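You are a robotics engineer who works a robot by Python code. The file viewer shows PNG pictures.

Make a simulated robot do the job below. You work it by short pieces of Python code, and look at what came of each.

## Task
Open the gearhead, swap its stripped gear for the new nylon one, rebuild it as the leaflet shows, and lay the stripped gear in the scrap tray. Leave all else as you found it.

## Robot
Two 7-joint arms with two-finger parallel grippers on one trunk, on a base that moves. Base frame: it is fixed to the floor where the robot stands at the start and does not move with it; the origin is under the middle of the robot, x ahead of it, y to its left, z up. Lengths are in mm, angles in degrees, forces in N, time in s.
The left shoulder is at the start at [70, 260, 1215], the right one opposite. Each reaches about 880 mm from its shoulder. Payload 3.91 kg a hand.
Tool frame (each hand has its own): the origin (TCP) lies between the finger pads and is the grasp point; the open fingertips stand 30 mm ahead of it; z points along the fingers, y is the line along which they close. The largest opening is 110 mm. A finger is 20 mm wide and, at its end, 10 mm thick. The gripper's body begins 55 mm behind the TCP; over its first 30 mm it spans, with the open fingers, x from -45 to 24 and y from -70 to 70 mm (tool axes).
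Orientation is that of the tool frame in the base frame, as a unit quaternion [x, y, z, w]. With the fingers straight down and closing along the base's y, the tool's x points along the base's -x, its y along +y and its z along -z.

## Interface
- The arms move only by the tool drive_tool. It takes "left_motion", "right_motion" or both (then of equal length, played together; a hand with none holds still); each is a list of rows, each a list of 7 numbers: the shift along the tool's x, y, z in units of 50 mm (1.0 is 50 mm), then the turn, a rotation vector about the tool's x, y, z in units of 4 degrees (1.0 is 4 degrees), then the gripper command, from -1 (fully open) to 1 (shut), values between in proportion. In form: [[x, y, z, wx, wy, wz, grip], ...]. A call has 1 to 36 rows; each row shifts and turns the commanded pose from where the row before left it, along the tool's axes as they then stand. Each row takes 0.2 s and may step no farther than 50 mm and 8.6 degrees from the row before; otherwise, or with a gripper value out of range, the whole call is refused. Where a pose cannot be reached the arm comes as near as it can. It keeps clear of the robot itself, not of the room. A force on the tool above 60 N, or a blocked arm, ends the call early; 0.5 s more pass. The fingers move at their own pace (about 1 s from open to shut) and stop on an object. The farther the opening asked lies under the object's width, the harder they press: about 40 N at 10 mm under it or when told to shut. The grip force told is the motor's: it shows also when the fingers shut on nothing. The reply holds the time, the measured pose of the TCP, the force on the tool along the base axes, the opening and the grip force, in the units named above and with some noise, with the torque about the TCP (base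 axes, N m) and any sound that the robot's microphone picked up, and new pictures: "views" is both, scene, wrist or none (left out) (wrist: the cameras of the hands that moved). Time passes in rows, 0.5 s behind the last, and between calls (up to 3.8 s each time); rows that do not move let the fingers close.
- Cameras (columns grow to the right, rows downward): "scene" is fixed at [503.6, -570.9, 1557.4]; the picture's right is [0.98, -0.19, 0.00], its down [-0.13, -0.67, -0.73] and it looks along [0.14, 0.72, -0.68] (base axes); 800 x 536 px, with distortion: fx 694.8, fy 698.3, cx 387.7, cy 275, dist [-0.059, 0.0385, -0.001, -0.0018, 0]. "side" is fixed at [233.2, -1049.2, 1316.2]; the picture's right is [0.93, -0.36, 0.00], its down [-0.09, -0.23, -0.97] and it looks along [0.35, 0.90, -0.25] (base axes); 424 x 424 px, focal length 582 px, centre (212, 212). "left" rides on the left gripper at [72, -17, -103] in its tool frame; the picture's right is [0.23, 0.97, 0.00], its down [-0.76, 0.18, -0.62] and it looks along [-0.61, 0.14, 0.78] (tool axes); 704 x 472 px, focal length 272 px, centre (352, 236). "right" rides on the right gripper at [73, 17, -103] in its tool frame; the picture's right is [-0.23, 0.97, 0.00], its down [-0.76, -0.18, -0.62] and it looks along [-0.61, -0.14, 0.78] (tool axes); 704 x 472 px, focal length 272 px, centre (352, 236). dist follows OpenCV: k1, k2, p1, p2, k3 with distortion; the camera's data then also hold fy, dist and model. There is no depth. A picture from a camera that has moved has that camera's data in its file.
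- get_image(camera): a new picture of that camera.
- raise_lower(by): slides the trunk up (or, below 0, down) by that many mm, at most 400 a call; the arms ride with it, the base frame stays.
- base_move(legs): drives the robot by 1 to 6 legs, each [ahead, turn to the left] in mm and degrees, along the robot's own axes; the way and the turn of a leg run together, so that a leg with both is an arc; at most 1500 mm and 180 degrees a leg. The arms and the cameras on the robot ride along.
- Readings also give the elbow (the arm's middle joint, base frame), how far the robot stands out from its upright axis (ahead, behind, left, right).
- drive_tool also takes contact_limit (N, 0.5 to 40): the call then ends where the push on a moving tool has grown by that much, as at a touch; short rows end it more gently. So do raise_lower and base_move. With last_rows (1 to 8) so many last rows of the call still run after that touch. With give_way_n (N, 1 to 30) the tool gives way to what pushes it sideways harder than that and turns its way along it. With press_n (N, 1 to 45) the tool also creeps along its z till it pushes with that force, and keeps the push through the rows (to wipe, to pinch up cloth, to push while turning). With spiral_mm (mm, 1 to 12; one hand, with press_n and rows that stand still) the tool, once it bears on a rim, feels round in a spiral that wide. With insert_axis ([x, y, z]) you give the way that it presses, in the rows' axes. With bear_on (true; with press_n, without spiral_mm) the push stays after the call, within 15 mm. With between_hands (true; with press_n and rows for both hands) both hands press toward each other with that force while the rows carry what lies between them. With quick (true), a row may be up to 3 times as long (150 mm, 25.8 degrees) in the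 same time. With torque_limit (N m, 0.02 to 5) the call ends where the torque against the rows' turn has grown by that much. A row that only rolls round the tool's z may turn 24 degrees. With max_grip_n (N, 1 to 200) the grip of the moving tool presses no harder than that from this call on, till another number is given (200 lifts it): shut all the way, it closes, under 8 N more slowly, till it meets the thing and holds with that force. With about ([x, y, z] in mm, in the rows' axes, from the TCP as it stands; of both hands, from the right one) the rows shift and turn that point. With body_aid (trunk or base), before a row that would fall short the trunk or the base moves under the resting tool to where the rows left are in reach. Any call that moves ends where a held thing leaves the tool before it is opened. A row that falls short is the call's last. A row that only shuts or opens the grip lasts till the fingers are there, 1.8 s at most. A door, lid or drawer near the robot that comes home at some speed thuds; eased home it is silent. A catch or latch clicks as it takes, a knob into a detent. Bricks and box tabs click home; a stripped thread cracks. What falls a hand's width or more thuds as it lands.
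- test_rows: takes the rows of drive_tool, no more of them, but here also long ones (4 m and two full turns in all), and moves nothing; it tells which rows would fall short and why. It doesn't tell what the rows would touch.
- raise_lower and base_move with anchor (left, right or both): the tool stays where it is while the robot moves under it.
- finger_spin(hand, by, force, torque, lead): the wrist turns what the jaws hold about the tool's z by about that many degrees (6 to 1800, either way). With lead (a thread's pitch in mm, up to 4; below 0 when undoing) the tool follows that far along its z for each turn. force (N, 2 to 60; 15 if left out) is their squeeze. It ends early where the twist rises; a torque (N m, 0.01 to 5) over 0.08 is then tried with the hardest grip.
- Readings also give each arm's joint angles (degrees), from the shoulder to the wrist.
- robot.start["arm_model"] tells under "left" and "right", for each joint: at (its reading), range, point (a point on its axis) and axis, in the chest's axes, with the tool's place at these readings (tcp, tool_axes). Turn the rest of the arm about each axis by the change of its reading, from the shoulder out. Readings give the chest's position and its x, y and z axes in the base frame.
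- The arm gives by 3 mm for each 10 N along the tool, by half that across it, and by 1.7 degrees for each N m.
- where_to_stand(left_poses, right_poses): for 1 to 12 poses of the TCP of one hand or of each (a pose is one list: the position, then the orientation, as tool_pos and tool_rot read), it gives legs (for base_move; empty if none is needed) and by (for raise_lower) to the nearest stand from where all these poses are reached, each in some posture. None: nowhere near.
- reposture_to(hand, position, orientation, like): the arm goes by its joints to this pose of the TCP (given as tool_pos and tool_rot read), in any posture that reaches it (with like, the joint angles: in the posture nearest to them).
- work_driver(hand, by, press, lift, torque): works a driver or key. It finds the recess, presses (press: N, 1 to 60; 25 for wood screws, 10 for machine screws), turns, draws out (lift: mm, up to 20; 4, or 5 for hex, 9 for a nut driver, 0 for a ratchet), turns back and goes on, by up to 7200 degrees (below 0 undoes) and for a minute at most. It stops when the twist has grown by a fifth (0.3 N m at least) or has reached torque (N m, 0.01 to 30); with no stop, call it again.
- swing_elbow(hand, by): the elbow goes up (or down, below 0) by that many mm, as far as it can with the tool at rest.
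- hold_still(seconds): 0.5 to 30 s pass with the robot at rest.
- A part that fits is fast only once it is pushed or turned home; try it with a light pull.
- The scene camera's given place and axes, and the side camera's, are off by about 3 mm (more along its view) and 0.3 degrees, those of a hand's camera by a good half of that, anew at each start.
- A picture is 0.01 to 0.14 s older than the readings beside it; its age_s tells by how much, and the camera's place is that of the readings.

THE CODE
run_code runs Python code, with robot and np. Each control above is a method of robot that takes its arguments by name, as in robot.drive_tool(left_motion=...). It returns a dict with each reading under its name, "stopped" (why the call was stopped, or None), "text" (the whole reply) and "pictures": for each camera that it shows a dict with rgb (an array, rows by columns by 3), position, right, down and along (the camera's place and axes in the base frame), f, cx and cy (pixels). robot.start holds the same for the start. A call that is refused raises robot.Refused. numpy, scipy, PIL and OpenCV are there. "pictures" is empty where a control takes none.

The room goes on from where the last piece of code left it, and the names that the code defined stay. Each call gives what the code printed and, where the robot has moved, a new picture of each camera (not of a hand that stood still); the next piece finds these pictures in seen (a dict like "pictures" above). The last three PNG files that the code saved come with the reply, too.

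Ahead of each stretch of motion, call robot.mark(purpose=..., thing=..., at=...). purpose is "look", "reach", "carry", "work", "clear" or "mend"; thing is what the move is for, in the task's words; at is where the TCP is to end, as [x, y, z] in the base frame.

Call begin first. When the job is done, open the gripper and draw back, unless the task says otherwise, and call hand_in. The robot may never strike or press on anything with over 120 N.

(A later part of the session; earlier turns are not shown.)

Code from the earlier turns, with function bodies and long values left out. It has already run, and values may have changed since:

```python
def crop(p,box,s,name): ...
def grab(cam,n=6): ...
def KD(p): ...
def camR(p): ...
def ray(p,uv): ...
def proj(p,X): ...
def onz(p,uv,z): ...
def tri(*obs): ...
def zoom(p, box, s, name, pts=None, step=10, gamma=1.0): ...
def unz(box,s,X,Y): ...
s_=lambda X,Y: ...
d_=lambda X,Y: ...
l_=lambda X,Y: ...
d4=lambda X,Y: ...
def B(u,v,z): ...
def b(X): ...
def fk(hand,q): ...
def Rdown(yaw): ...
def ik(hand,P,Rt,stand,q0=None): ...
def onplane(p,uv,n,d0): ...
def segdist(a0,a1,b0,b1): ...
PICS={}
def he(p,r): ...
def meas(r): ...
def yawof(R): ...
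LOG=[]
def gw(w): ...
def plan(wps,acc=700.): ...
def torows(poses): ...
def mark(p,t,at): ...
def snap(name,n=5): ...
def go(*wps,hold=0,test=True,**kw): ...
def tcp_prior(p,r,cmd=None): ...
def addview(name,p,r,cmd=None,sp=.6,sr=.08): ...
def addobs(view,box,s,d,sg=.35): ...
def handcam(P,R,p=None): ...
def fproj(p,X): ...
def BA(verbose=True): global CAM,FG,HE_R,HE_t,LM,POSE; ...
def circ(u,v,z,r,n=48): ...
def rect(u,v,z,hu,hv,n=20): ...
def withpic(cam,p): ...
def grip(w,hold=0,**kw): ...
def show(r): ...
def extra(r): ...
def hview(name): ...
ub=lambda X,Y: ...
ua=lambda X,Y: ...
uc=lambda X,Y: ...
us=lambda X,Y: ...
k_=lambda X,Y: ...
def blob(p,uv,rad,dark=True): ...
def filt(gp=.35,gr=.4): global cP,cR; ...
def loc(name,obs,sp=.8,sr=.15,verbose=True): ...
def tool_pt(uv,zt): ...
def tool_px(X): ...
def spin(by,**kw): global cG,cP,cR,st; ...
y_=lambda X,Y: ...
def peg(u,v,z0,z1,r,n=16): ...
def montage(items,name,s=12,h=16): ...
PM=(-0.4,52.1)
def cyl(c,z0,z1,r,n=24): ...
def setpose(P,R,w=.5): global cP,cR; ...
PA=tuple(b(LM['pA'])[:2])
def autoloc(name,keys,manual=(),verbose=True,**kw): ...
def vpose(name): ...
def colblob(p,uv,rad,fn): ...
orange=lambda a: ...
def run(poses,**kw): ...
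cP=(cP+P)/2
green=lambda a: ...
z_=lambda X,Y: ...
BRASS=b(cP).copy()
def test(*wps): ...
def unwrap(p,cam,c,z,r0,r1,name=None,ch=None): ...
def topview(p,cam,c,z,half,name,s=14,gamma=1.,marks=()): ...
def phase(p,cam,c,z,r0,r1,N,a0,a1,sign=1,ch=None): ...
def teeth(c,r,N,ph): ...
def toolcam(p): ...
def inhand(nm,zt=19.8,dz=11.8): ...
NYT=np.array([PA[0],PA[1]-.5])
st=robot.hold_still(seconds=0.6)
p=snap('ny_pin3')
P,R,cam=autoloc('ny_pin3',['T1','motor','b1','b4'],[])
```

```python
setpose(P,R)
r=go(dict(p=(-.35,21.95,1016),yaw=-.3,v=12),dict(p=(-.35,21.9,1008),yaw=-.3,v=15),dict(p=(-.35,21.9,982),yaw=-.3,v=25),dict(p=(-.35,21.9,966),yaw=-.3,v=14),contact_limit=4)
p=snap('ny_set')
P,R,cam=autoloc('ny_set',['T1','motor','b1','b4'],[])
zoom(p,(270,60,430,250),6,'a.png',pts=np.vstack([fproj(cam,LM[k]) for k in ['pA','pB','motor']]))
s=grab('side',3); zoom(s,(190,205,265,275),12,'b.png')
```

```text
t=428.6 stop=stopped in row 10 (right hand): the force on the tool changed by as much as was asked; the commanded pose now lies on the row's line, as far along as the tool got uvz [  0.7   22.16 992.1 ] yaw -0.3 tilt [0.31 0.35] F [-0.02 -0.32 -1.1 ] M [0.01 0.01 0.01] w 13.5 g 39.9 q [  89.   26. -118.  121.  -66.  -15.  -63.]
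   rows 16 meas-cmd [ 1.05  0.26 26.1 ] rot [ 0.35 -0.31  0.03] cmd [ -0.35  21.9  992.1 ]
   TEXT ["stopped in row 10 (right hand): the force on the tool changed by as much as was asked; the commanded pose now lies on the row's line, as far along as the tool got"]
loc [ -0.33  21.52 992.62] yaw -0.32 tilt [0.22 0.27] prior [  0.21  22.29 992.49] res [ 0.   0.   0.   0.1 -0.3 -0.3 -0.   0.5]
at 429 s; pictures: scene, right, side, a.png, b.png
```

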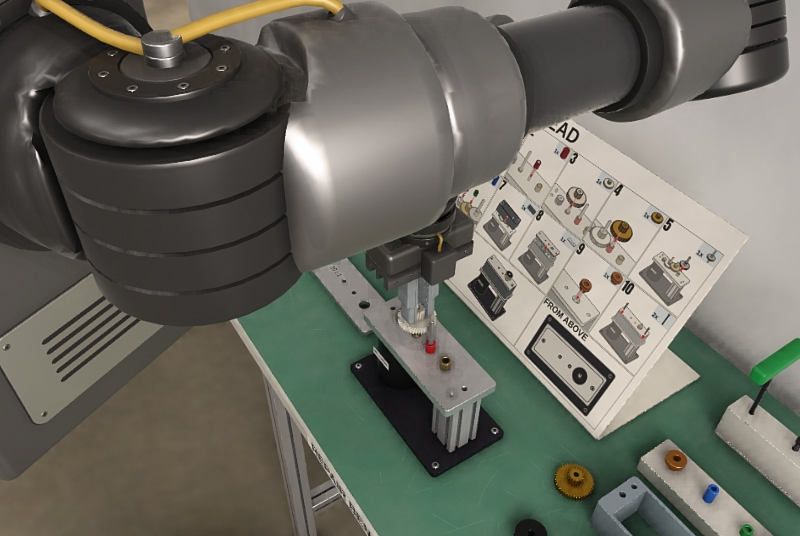

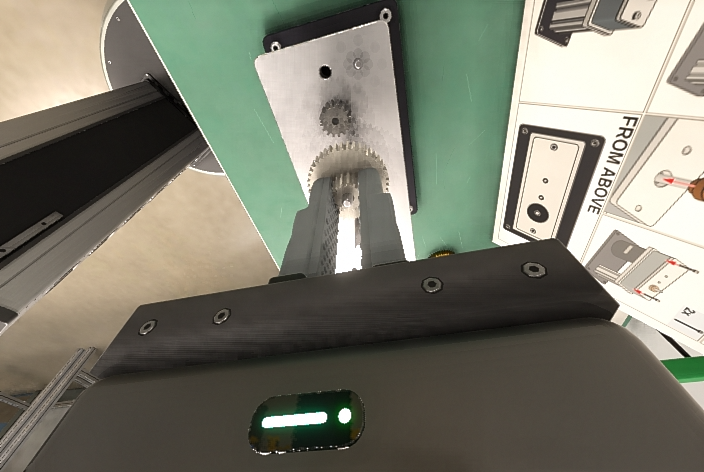

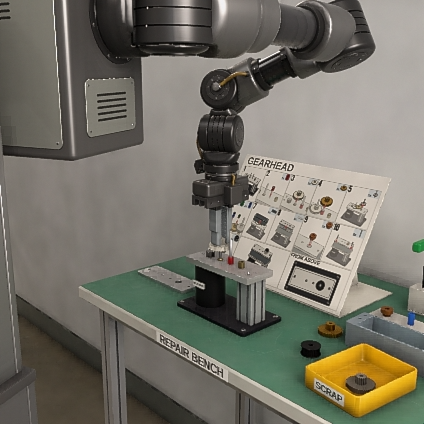

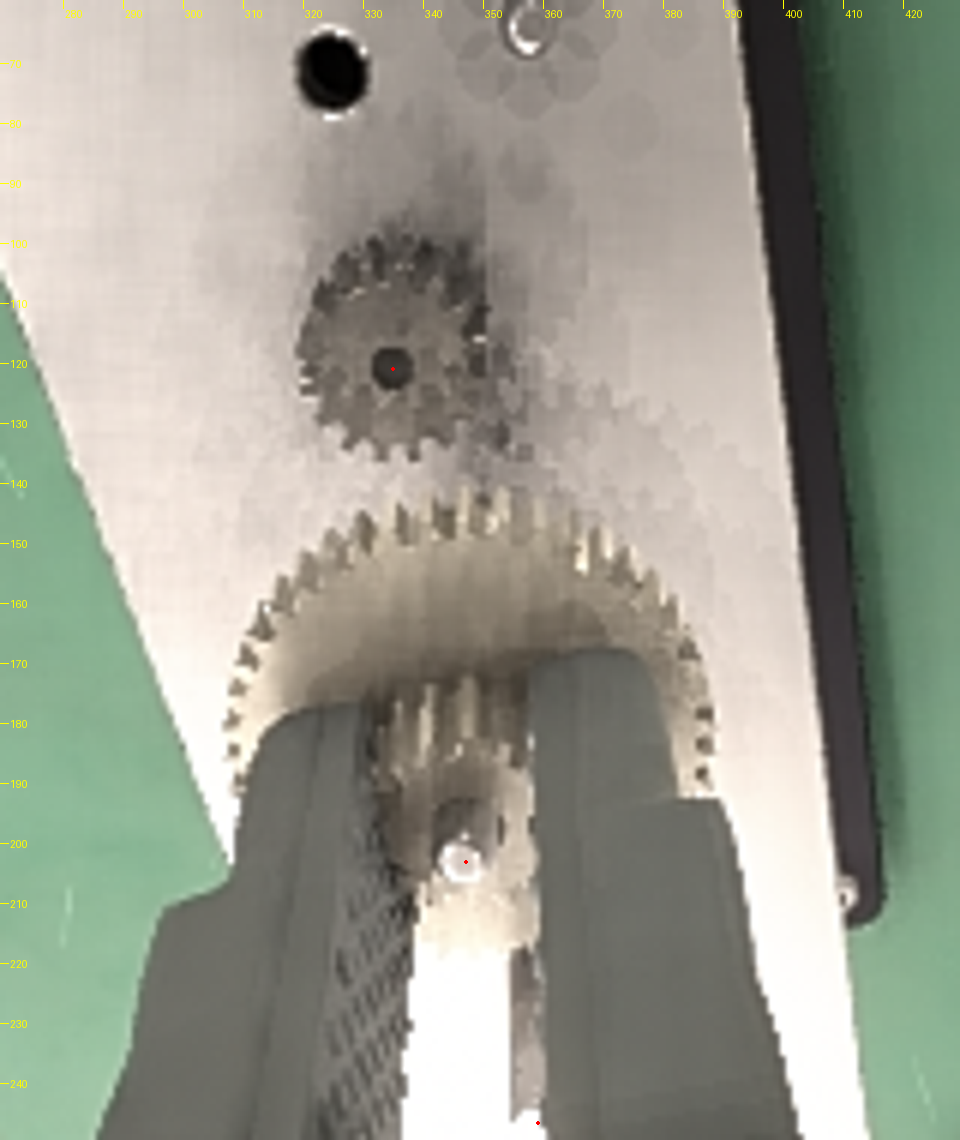

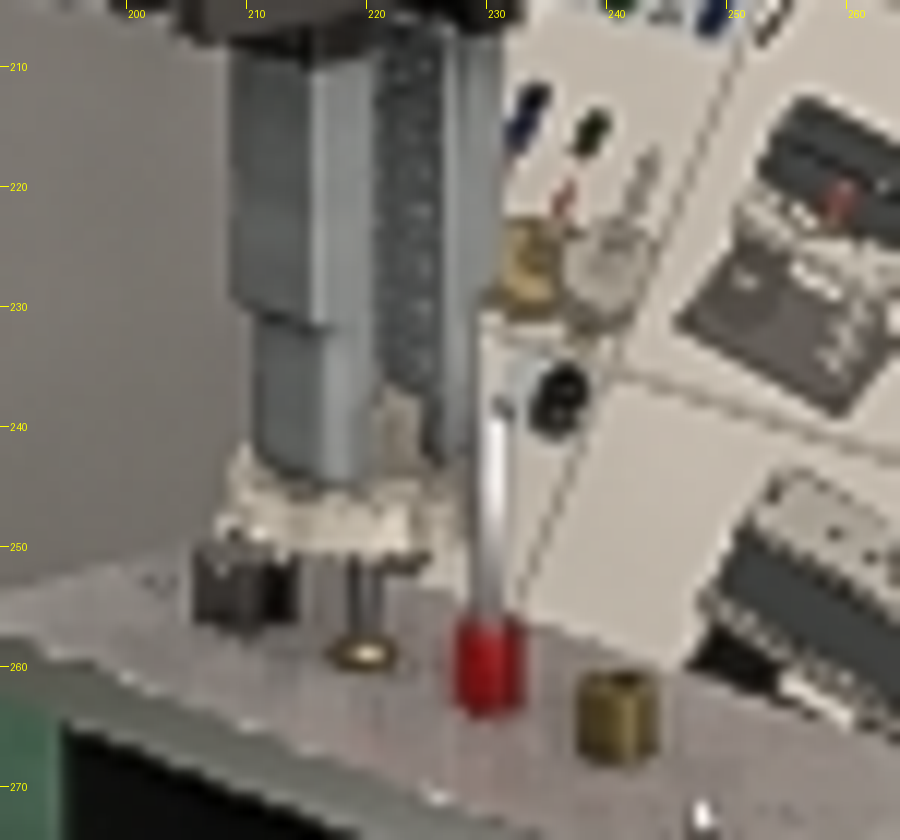

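```python
u0,v0,z0=b(cP)
r=go(dict(p=(u0-.15,v0-.15,983),keep=True,v=20),dict(p=(u0-.15,v0-.15,966),keep=True,v=12),contact_limit=6)
p=snap('ny_set')
P,R,cam=autoloc('ny_set',['T1','motor','b1','b4'],[])
zoom(p,(270,60,430,250),6,'a.png',pts=np.vstack([fproj(cam,LM[k]) for k in ['pA','pB','motor']]))
s=grab('side',3); zoom(s,(190,205,265,275),12,'b.png')
```

```text
t=431.3 stop=stopped in row 10 (right hand): the force on the tool changed by as much as was asked; the commanded pose now lies on the row's line, as far along as the tool got uvz [ -0.21  21.76 970.8 ] yaw -0.3 tilt [0.31 0.35] F [ 0.77  0.88 -0.6 ] M [-0.02  0.02  0.01] w 13.5 g 39.9 q [  86.   25. -118.  118.  -64.  -17.  -66.]
   rows 10 meas-cmd [0.29 0.01 4.8 ] rot [ 0.35 -0.31  0.03] cmd [ -0.5   21.75 970.8 ]
   TEXT ["stopped in row 10 (right hand): the force on the tool changed by as much as was asked; the commanded pose now lies on the row's line, as far along as the tool got"]
loc [ -0.4   21.53 970.18] yaw -0.31 tilt [0.23 0.29] prior [ -0.77  21.89 970.39] res [-0.1  0.   0.7 -0.3 -0.3 -0.4 -0.1  0.6]
at 431 s; pictures: scene, right, side, a.png, b.png
```

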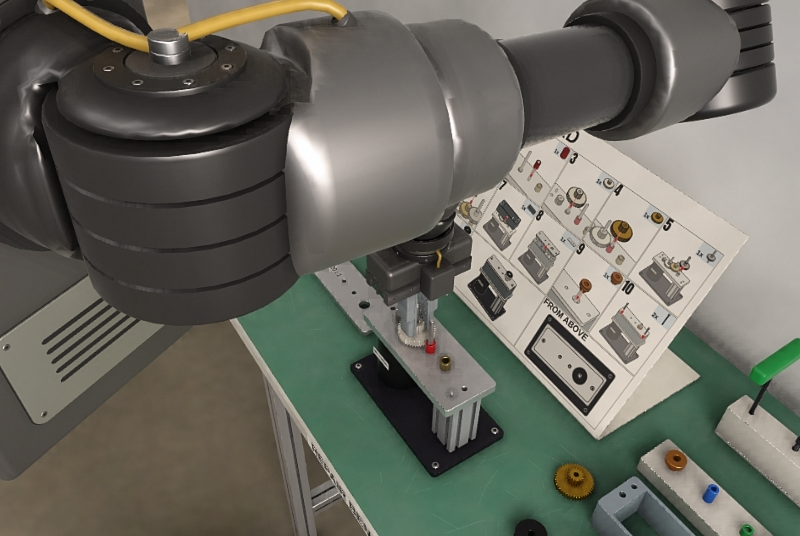

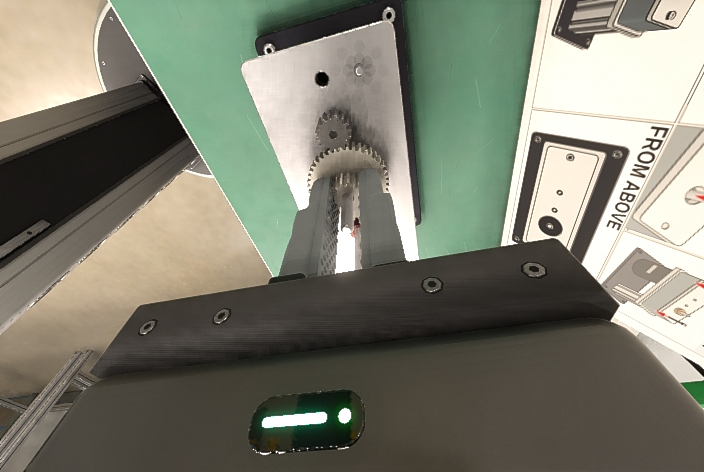

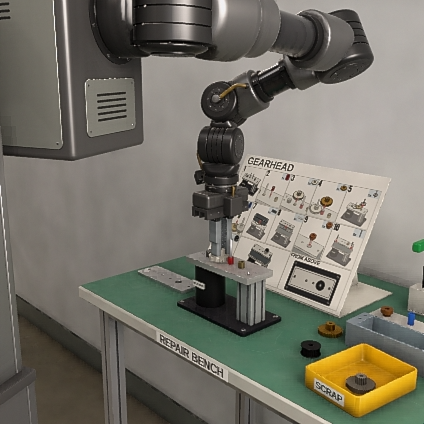

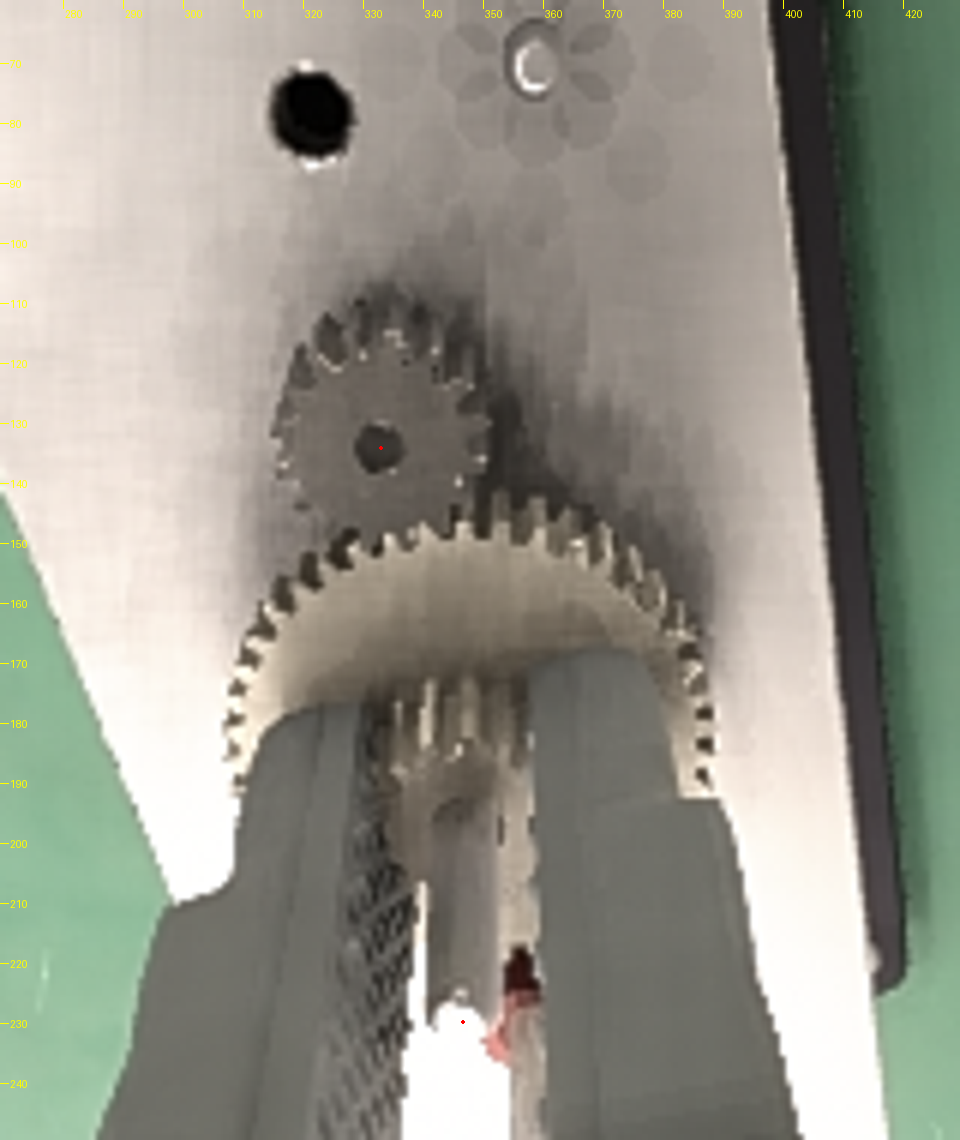

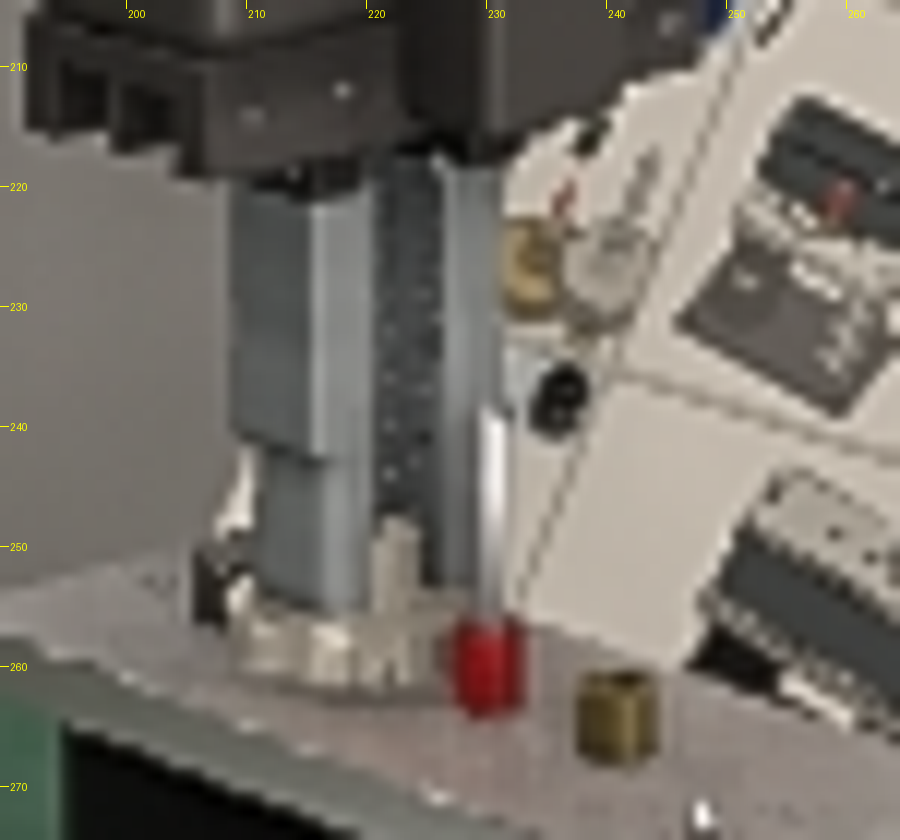

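```python
mark('clear','new nylon gear',(PA[0],PA[1],1030))
r=grip(30)
p=snap('ny_rel'); P,R,cam=autoloc('ny_rel',['T1','motor','b1','b4'],[])
print('pinion',[phase(p,cam,PA,950.3,7.3,8.7,16,*a) for a in [(0,180),(-30,60),(120,210)]],'wheel',phase(p,cam,PA,938.3,21.3,22.6,44,40,140))
topview(p,cam,PA,950.3,26,'b.png',gamma=1.5,marks=teeth(PA,9,16,10.3))
u0,v0,z0=b(cP)
mark('reach','brass gear',BRASS)
r=go(dict(p=(u0,v0,1000),keep=True,v=100),dict(p=(u0,v0,1035),yaw=0,r=20),dict(p=(80.5,-194.6,1020),yaw=0,r=70),dict(p=(80.5,-194.6,890),yaw=0),dict(p=(80.5,-194.6,880),yaw=0,v=25))
p=snap('br2_pre')
zoom(p,(280,110,420,240),7,'a.png')
```

```text
t=431.8 stop=None uvz [  0.05  21.88 970.6 ] yaw -0.3 tilt [0.31 0.35] F [-0.09  0.32  0.05] M [ 0.    0.01 -0.05] w 29.6 g 0.1 q [  86.   25. -118.  118.  -64.  -17.  -66.]
   rows 1 meas-cmd [ 0.55  0.13 -0.2 ] rot [ 0.35 -0.31  0.03] cmd [ -0.5   21.75 970.8 ]
loc [ -0.17  21.53 970.06] yaw -0.32 tilt [0.24 0.29] prior [ -0.52  21.97 970.19] res [ 0.1 -0.1  0.3  0.2 -0.1 -0.3 -0.3  0.5]
pinion [(np.float64(10.33), np.float64(24.9)), (np.float64(8.73), np.float64(33.7)), (np.float64(11.76), np.float64(25.4))] wheel (np.float64(3.55), np.float64(30.5))
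t=435.0 stop=None uvz [  82.09 -192.47  878.5 ] yaw 0.0 tilt [0.09 0.06] F [-0.39  0.37  0.  ] M [-0.02  0.04 -0.02] w 29.6 g 0.0 q [  74.   57. -121.  103.  -48.  -18. -114.]
   rows 14 meas-cmd [ 1.59  2.13 -1.5 ] rot [ 0.06 -0.09  0.05] cmd [  80.5 -194.6  880. ]
at 435 s; pictures: scene, right, side, b.png, a.png
```

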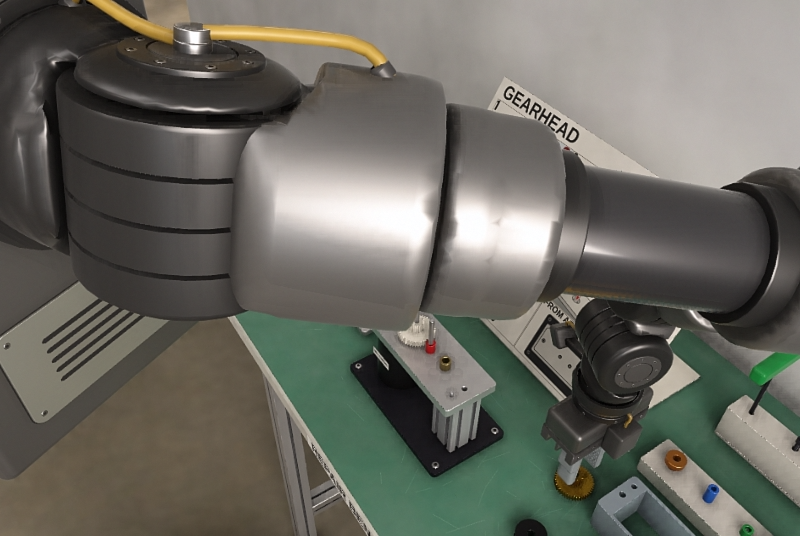

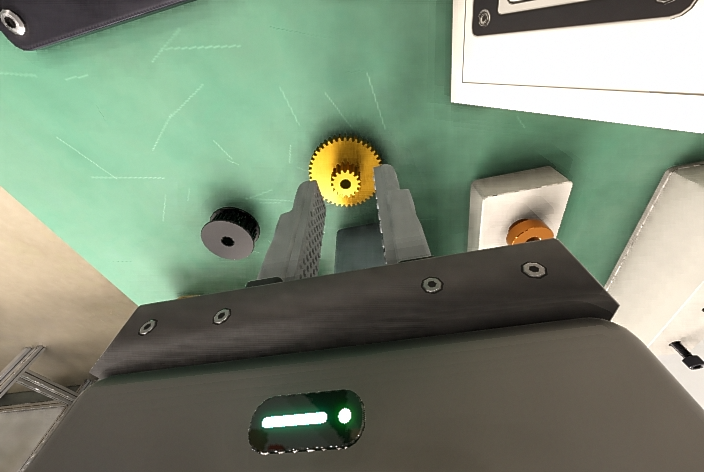

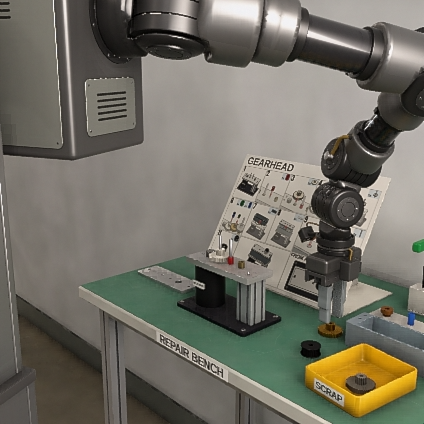

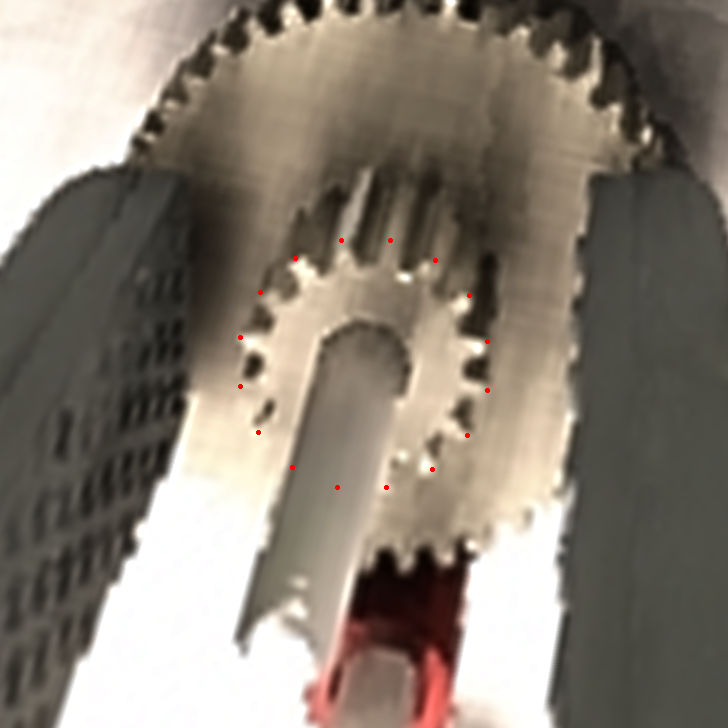

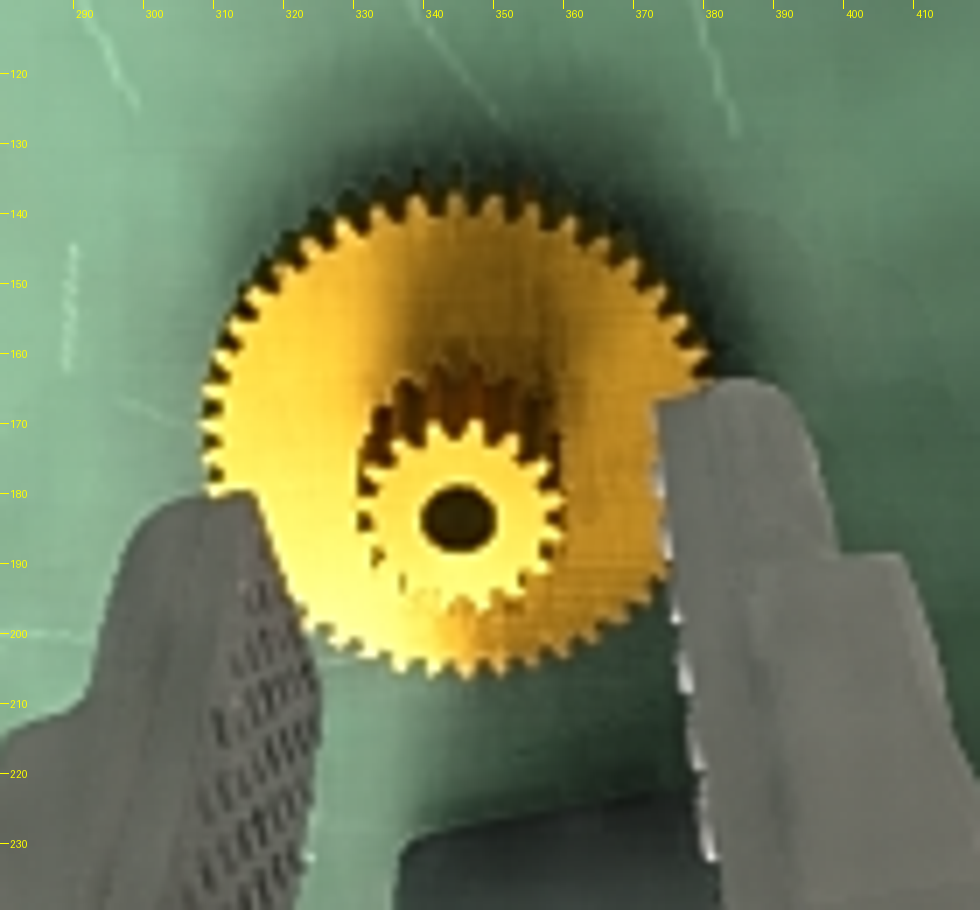

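```python
p=PICS['br2_pre'][0]; P,R=vpose('br2_pre'); cam=handcam(P,R,p); q=blob(p,(345,183.7),7.5); c=b(onz(cam,q,840.6)); print(b(P),c)
setpose(cP+.7*(P-cP),R)
r=go(dict(p=(c[0],c[1],868),yaw=0,v=60),dict(p=(c[0],c[1],860.6),yaw=0,v=25),contact_limit=4)
p=snap('br2_low'); q=blob(p,(347.5,199),8.5); t=tool_pt(q,19.9); print(q,t)
if abs(t[1])<1.3 and abs(t[0])<2:
    r=grip(0,max_grip_n=200); p=snap('br2_grip'); c,cam=inhand('br2_grip',b(vpose('br2_grip')[0])[2]-840.6); print(b(vpose('br2_grip')[0]))
zoom(p,(280,120,420,250),7,'a.png')
```

```text
[  81.91 -193.16  878.46] [  79.99 -193.68  840.6 ]
t=436.2 stop=None uvz [  79.65 -193.77  860.8 ] yaw 0.1 tilt [ 0.16 -0.03] F [-0.13 -0.06 -1.1 ] M [0. 0. 0.] w 29.6 g 0.1 q [  72.   56. -122.  101.  -45.  -18. -116.]
   rows 3 meas-cmd [-0.33 -0.09  0.2 ] rot [-0.03 -0.16  0.14] cmd [  79.99 -193.68  860.6 ]
[349.37 198.66] [-0.41  0.74 19.9 ]
t=437.0 stop=None uvz [  79.88 -193.75  860.7 ] yaw 0.1 tilt [0.09 0.06] F [ 0.21 -0.12 -0.04] M [-0.02  0.01  0.  ] w 14.2 g 40.2 q [  72.   56. -122.  101.  -45.  -18. -116.]
   rows 1 meas-cmd [-0.11 -0.07  0.1 ] rot [ 0.06 -0.09  0.14] cmd [  79.99 -193.68  860.6 ]
br2_grip centre [  0.13  -0.39 980.14] wheel [(np.float64(3.85), np.float64(22.8)), (np.float64(3.67), np.float64(11.8)), (np.float64(3.77), np.float64(20.7)), (np.float64(4.04), np.float64(38.6)), (np.float64(3.7), np.float64(18.3))] pinion (np.float64(22.04), np.float64(35.1))
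[  79.68 -193.93  860.46]
at 437 s; pictures: scene, right, side, a.png
```

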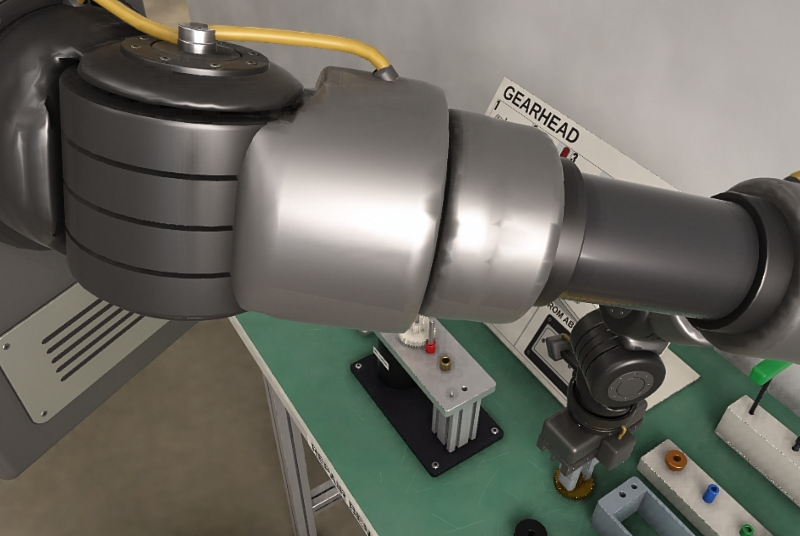

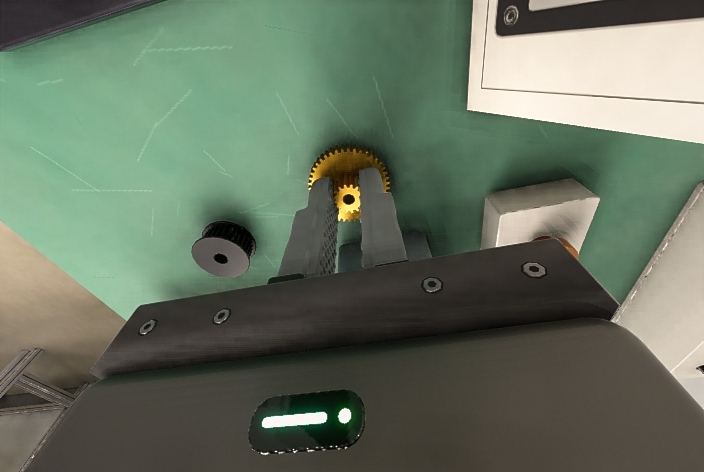

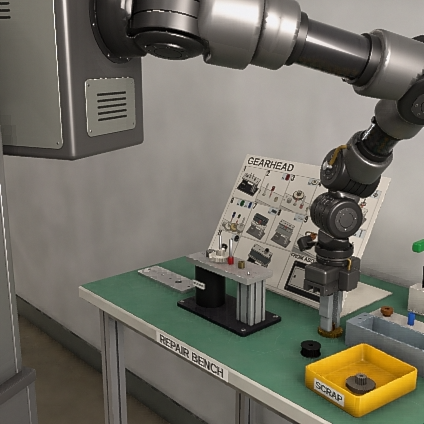

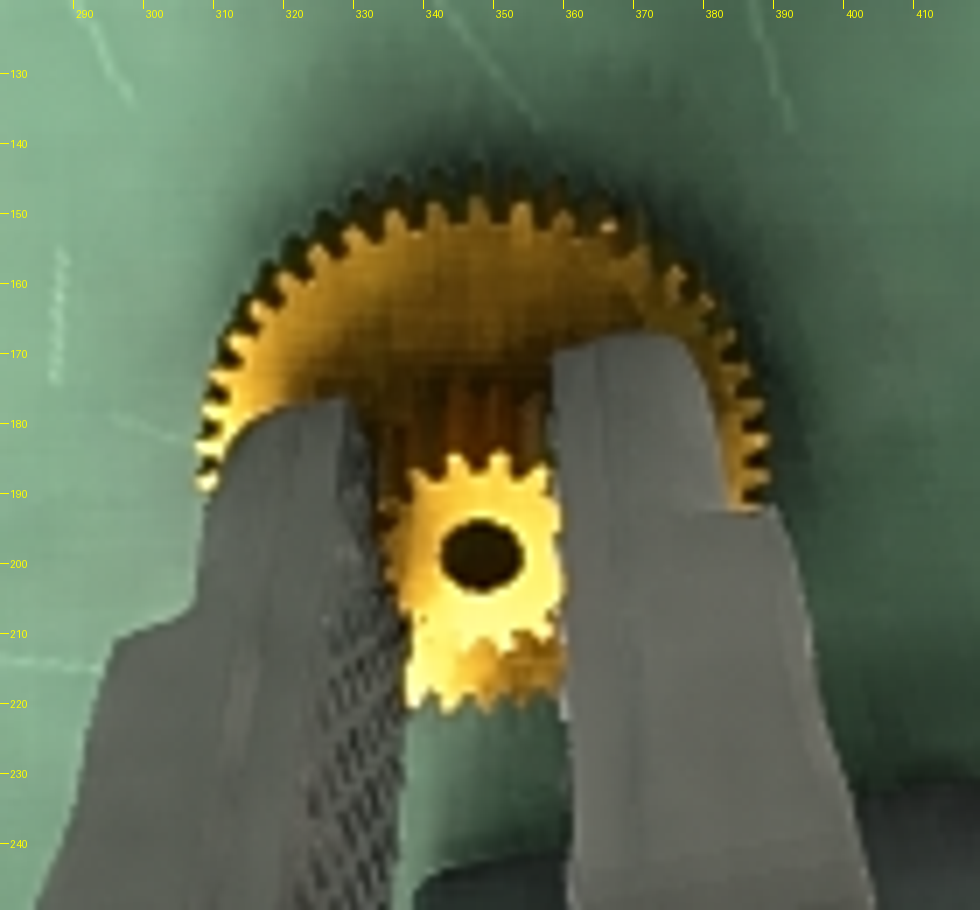

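```python
u0,v0,z0=b(cP); BT=np.array([-.85,-7.45]); YB=-4.1
mark('carry','brass gear',(BT[0],BT[1],981))
r=go(dict(p=(u0,v0,z0+15),keep=True,v=80),dict(p=(u0,v0,1025),r=70),dict(p=(BT[0],BT[1],1058),yaw=YB,r=20),dict(p=(BT[0],BT[1],1036),yaw=YB,v=80),dict(p=(BT[0],BT[1],1026),yaw=YB,v=20),hold=1)
p=snap('br2_pin')
P,R,cam=autoloc('br2_pin',['T1','motor','b1','b4'],[])
zoom(p,(270,10,430,240),5,'a.png',pts=np.vstack([fproj(cam,LM[k]) for k in ['pA','pB','motor']]))
print('pinion',[phase(p,cam,PA,950.3,7.3,8.7,16,*a) for a in [(0,180),(-30,60),(120,210)]])
topview(p,cam,PA,950.3,26,'b.png',gamma=1.5,marks=teeth(PA,9,16,10.3))
```

```text
t=440.2 stop=None uvz [  -0.72   -8.73 1025.4 ] yaw -3.9 tilt [ 0.22 -0.13] F [ 0.68  0.38 -0.5 ] M [0.   0.01 0.  ] w 14.2 g 39.8 q [  93.   30. -117.  128.  -68.  -14.  -57.]
   rows 15 meas-cmd [ 0.13 -1.28 -0.6 ] rot [-0.13 -0.22  0.21] cmd [  -0.85   -7.45 1026.  ]
code25:7: RuntimeWarning: divide by zero encountered in divide
  w=np.clip((d/lv-.25)/.5,0,1)*m; x0,y0=(w*X).sum()/w.sum(),(w*Y).sum()/w.sum()
code25:7: RuntimeWarning: invalid value encountered in divide
  w=np.clip((d/lv-.25)/.5,0,1)*m; x0,y0=(w*X).sum()/w.sum(),(w*Y).sum()/w.sum()
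no b1
no b1
loc [  -1.43   -7.93 1025.4 ] yaw -3.86 tilt [ 0.21 -0.01] prior [  -1.15   -8.48 1025.39] res [-0.2 -0.1]
pinion [(np.float64(9.0), np.float64(27.0)), (np.float64(8.62), np.float64(34.2)), (np.float64(10.67), np.float64(17.0))]
at 440 s; pictures: scene, right, side, a.png, b.png
```

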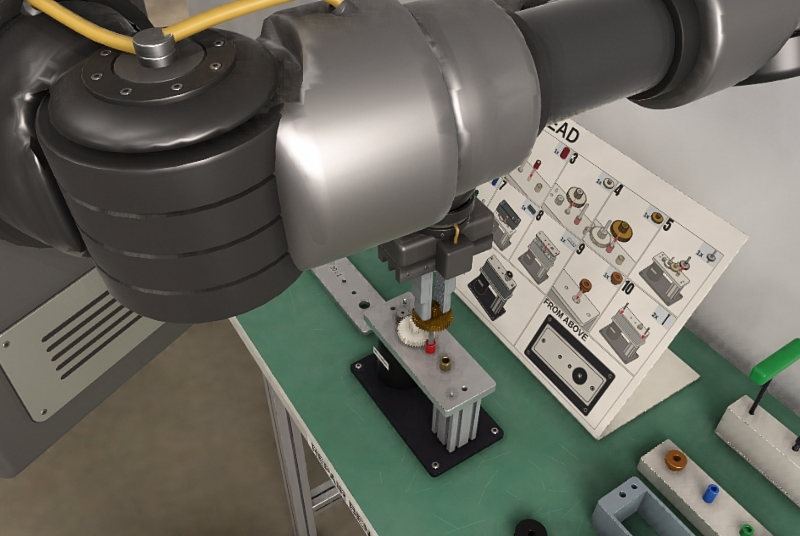

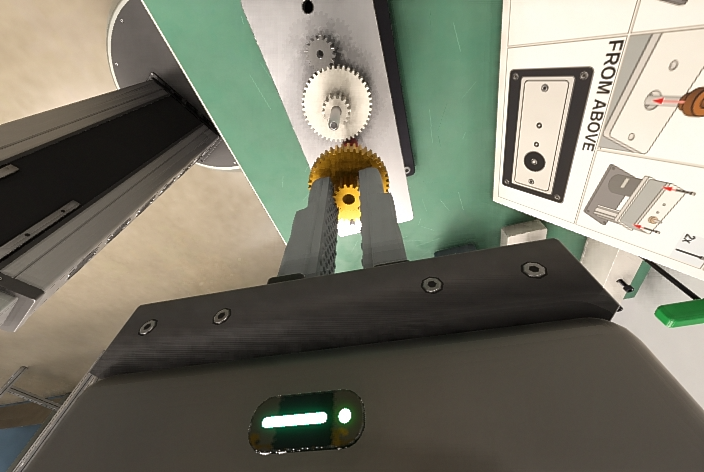

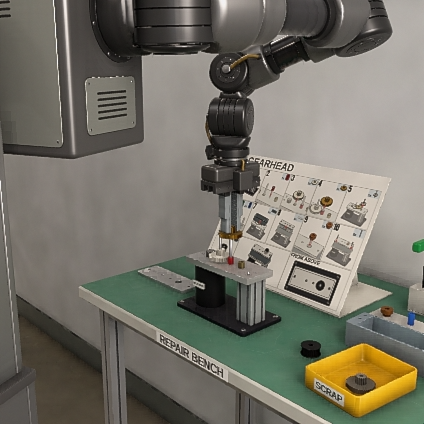

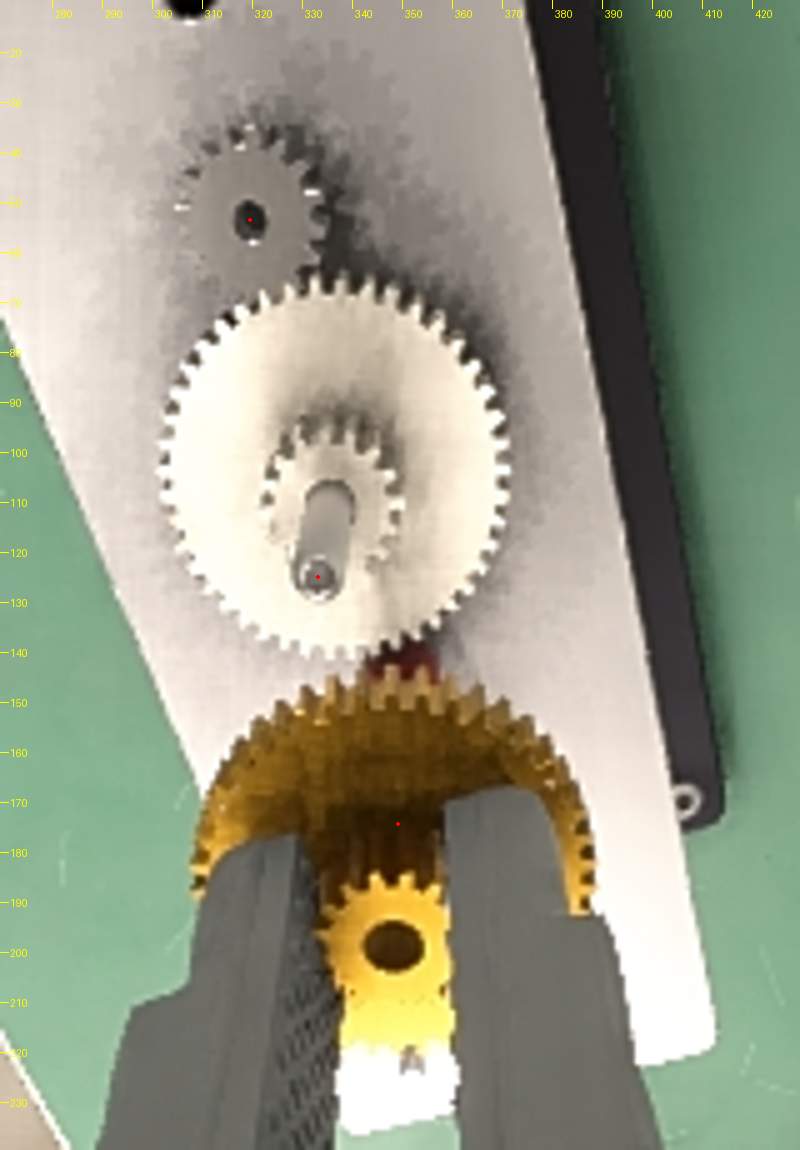

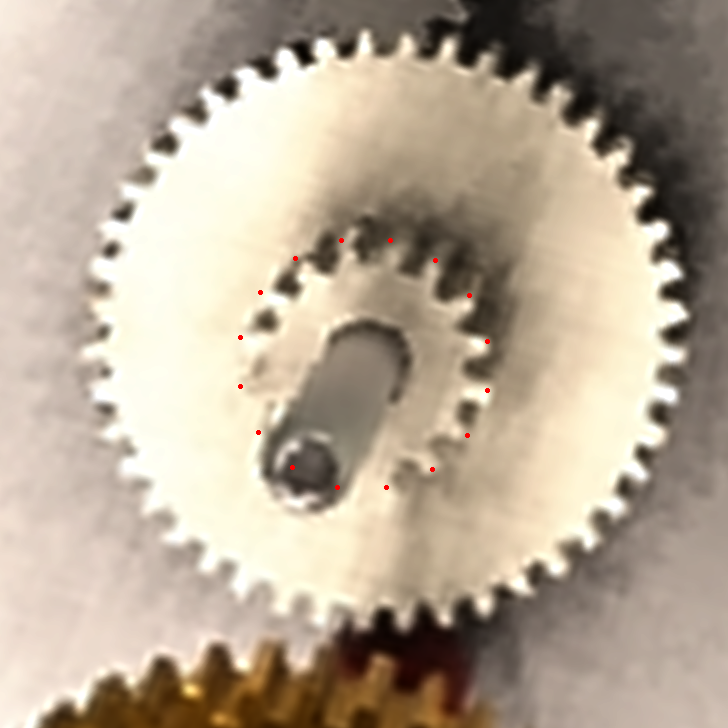

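```python
bx2=(270,10)
P,R,cam=autoloc('br2_pin',['motor'],[('pA',unz(bx2,5,317,577),.3),('b3',unz(bx2,5,684,800),.4)])
setpose(P,R)
r=go(dict(p=(BT[0]-.1,BT[1]-.1,1021),yaw=YB,v=10),contact_limit=3)
p=snap('br2_pin2')
P,R,cam=autoloc('br2_pin2',['motor'],[])
zoom(p,(270,10,430,240),5,'a.png',pts=np.vstack([fproj(cam,LM[k]) for k in ['pA','pB','motor','b3']]))
```

```text
loc [  -1.34   -7.94 1025.41] yaw -3.80 tilt [0.25 0.01] prior [  -1.15   -8.48 1025.39] res [ 0.1 -0.   0.4 -0.2 -0.5  0. ]
t=441.5 stop=None uvz [   0.31   -7.74 1020.9 ] yaw -4.1 tilt [0.04 0.16] F [ 0.97 -0.81 -1.8 ] M [-0.01  0.   -0.02] w 14.2 g 39.8 q [  92.   30. -117.  127.  -68.  -14.  -58.]
   rows 3 meas-cmd [ 1.26 -0.19 -0.1 ] rot [ 0.16 -0.04  0.05] cmd [  -0.95   -7.55 1021.  ]
loc [  -0.57   -7.62 1020.81] yaw -4.04 tilt [-0.01  0.17] prior [   0.13   -7.77 1020.73] res [-0.3  0. ]
at 441 s; pictures: scene, right, side, a.png
```

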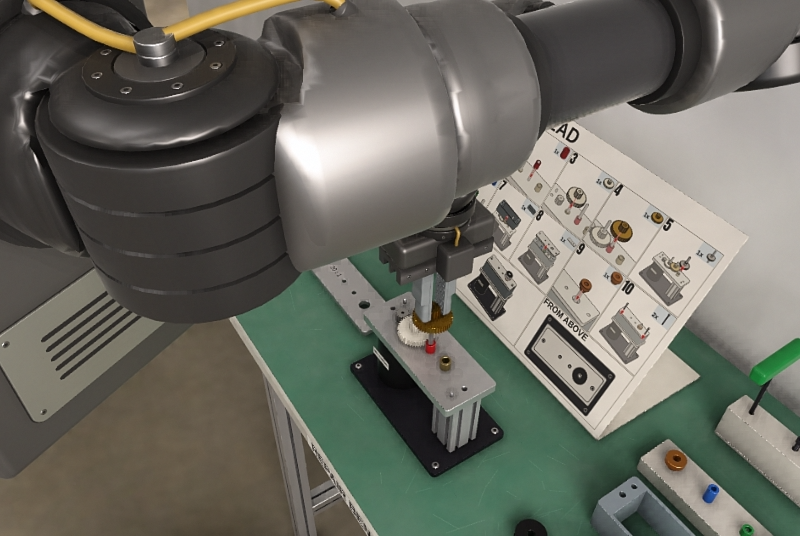

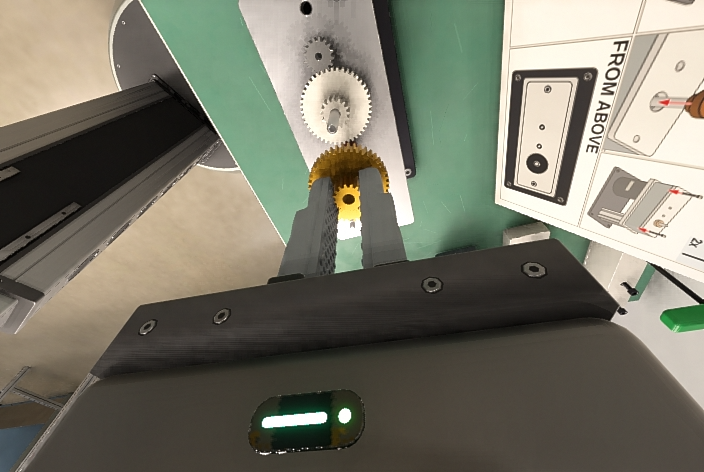

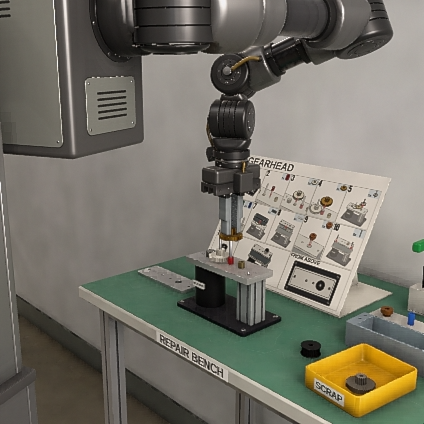

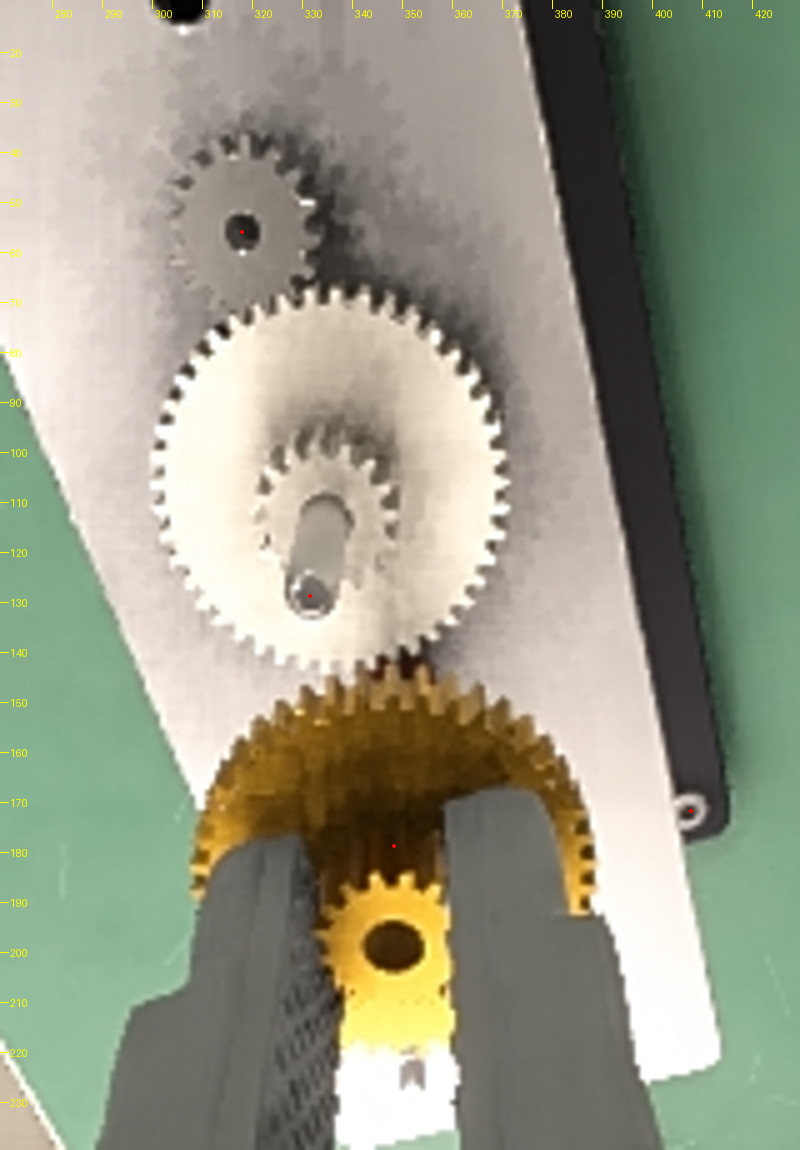

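```python
setpose(P,R)
r=go(dict(p=(-.85,-7.6,1017),yaw=YB,v=12),dict(p=(-.85,-7.6,1009),yaw=YB,v=15),dict(p=(-.85,-7.6,994),yaw=YB,v=22),dict(p=(-.85,-7.6,977),yaw=YB,v=12),contact_limit=6)
p=snap('br2_set')
P,R,cam=autoloc('br2_set',['motor'],[])
zoom(p,(270,30,430,240),5,'a.png',pts=np.vstack([fproj(cam,LM[k]) for k in ['pA','pB','motor','b3']]))
s=grab('side',3); zoom(s,(200,215,275,285),12,'b.png')
```

```text
t=442.7 stop=stopped in row 4 (right hand): the force on the tool changed by as much as was asked; the commanded pose now lies on the row's line, as far along as the tool got uvz [  -1.66   -7.83 1018.9 ] yaw -3.9 tilt [0.1  0.06] F [ 0.38 -0.68  0.3 ] M [-0.02  0.02  0.02] w 14.2 g 39.9 q [  92.   30. -117.  127.  -68.  -14.  -58.]
   rows 15 meas-cmd [-0.81 -0.23 41.9 ] rot [ 0.06 -0.1   0.21] cmd [  -0.72   -7.61 1018.83]
   TEXT ["stopped in row 4 (right hand): the force on the tool changed by as much as was asked; the commanded pose now lies on the row's line, as far along as the tool got"]
loc [  -1.67   -8.1  1018.96] yaw -3.95 tilt [0.13 0.1 ] prior [  -1.9    -8.17 1019.  ] res [ 0.1 -0. ]
at 443 s; pictures: scene, side, a.png, b.png
```

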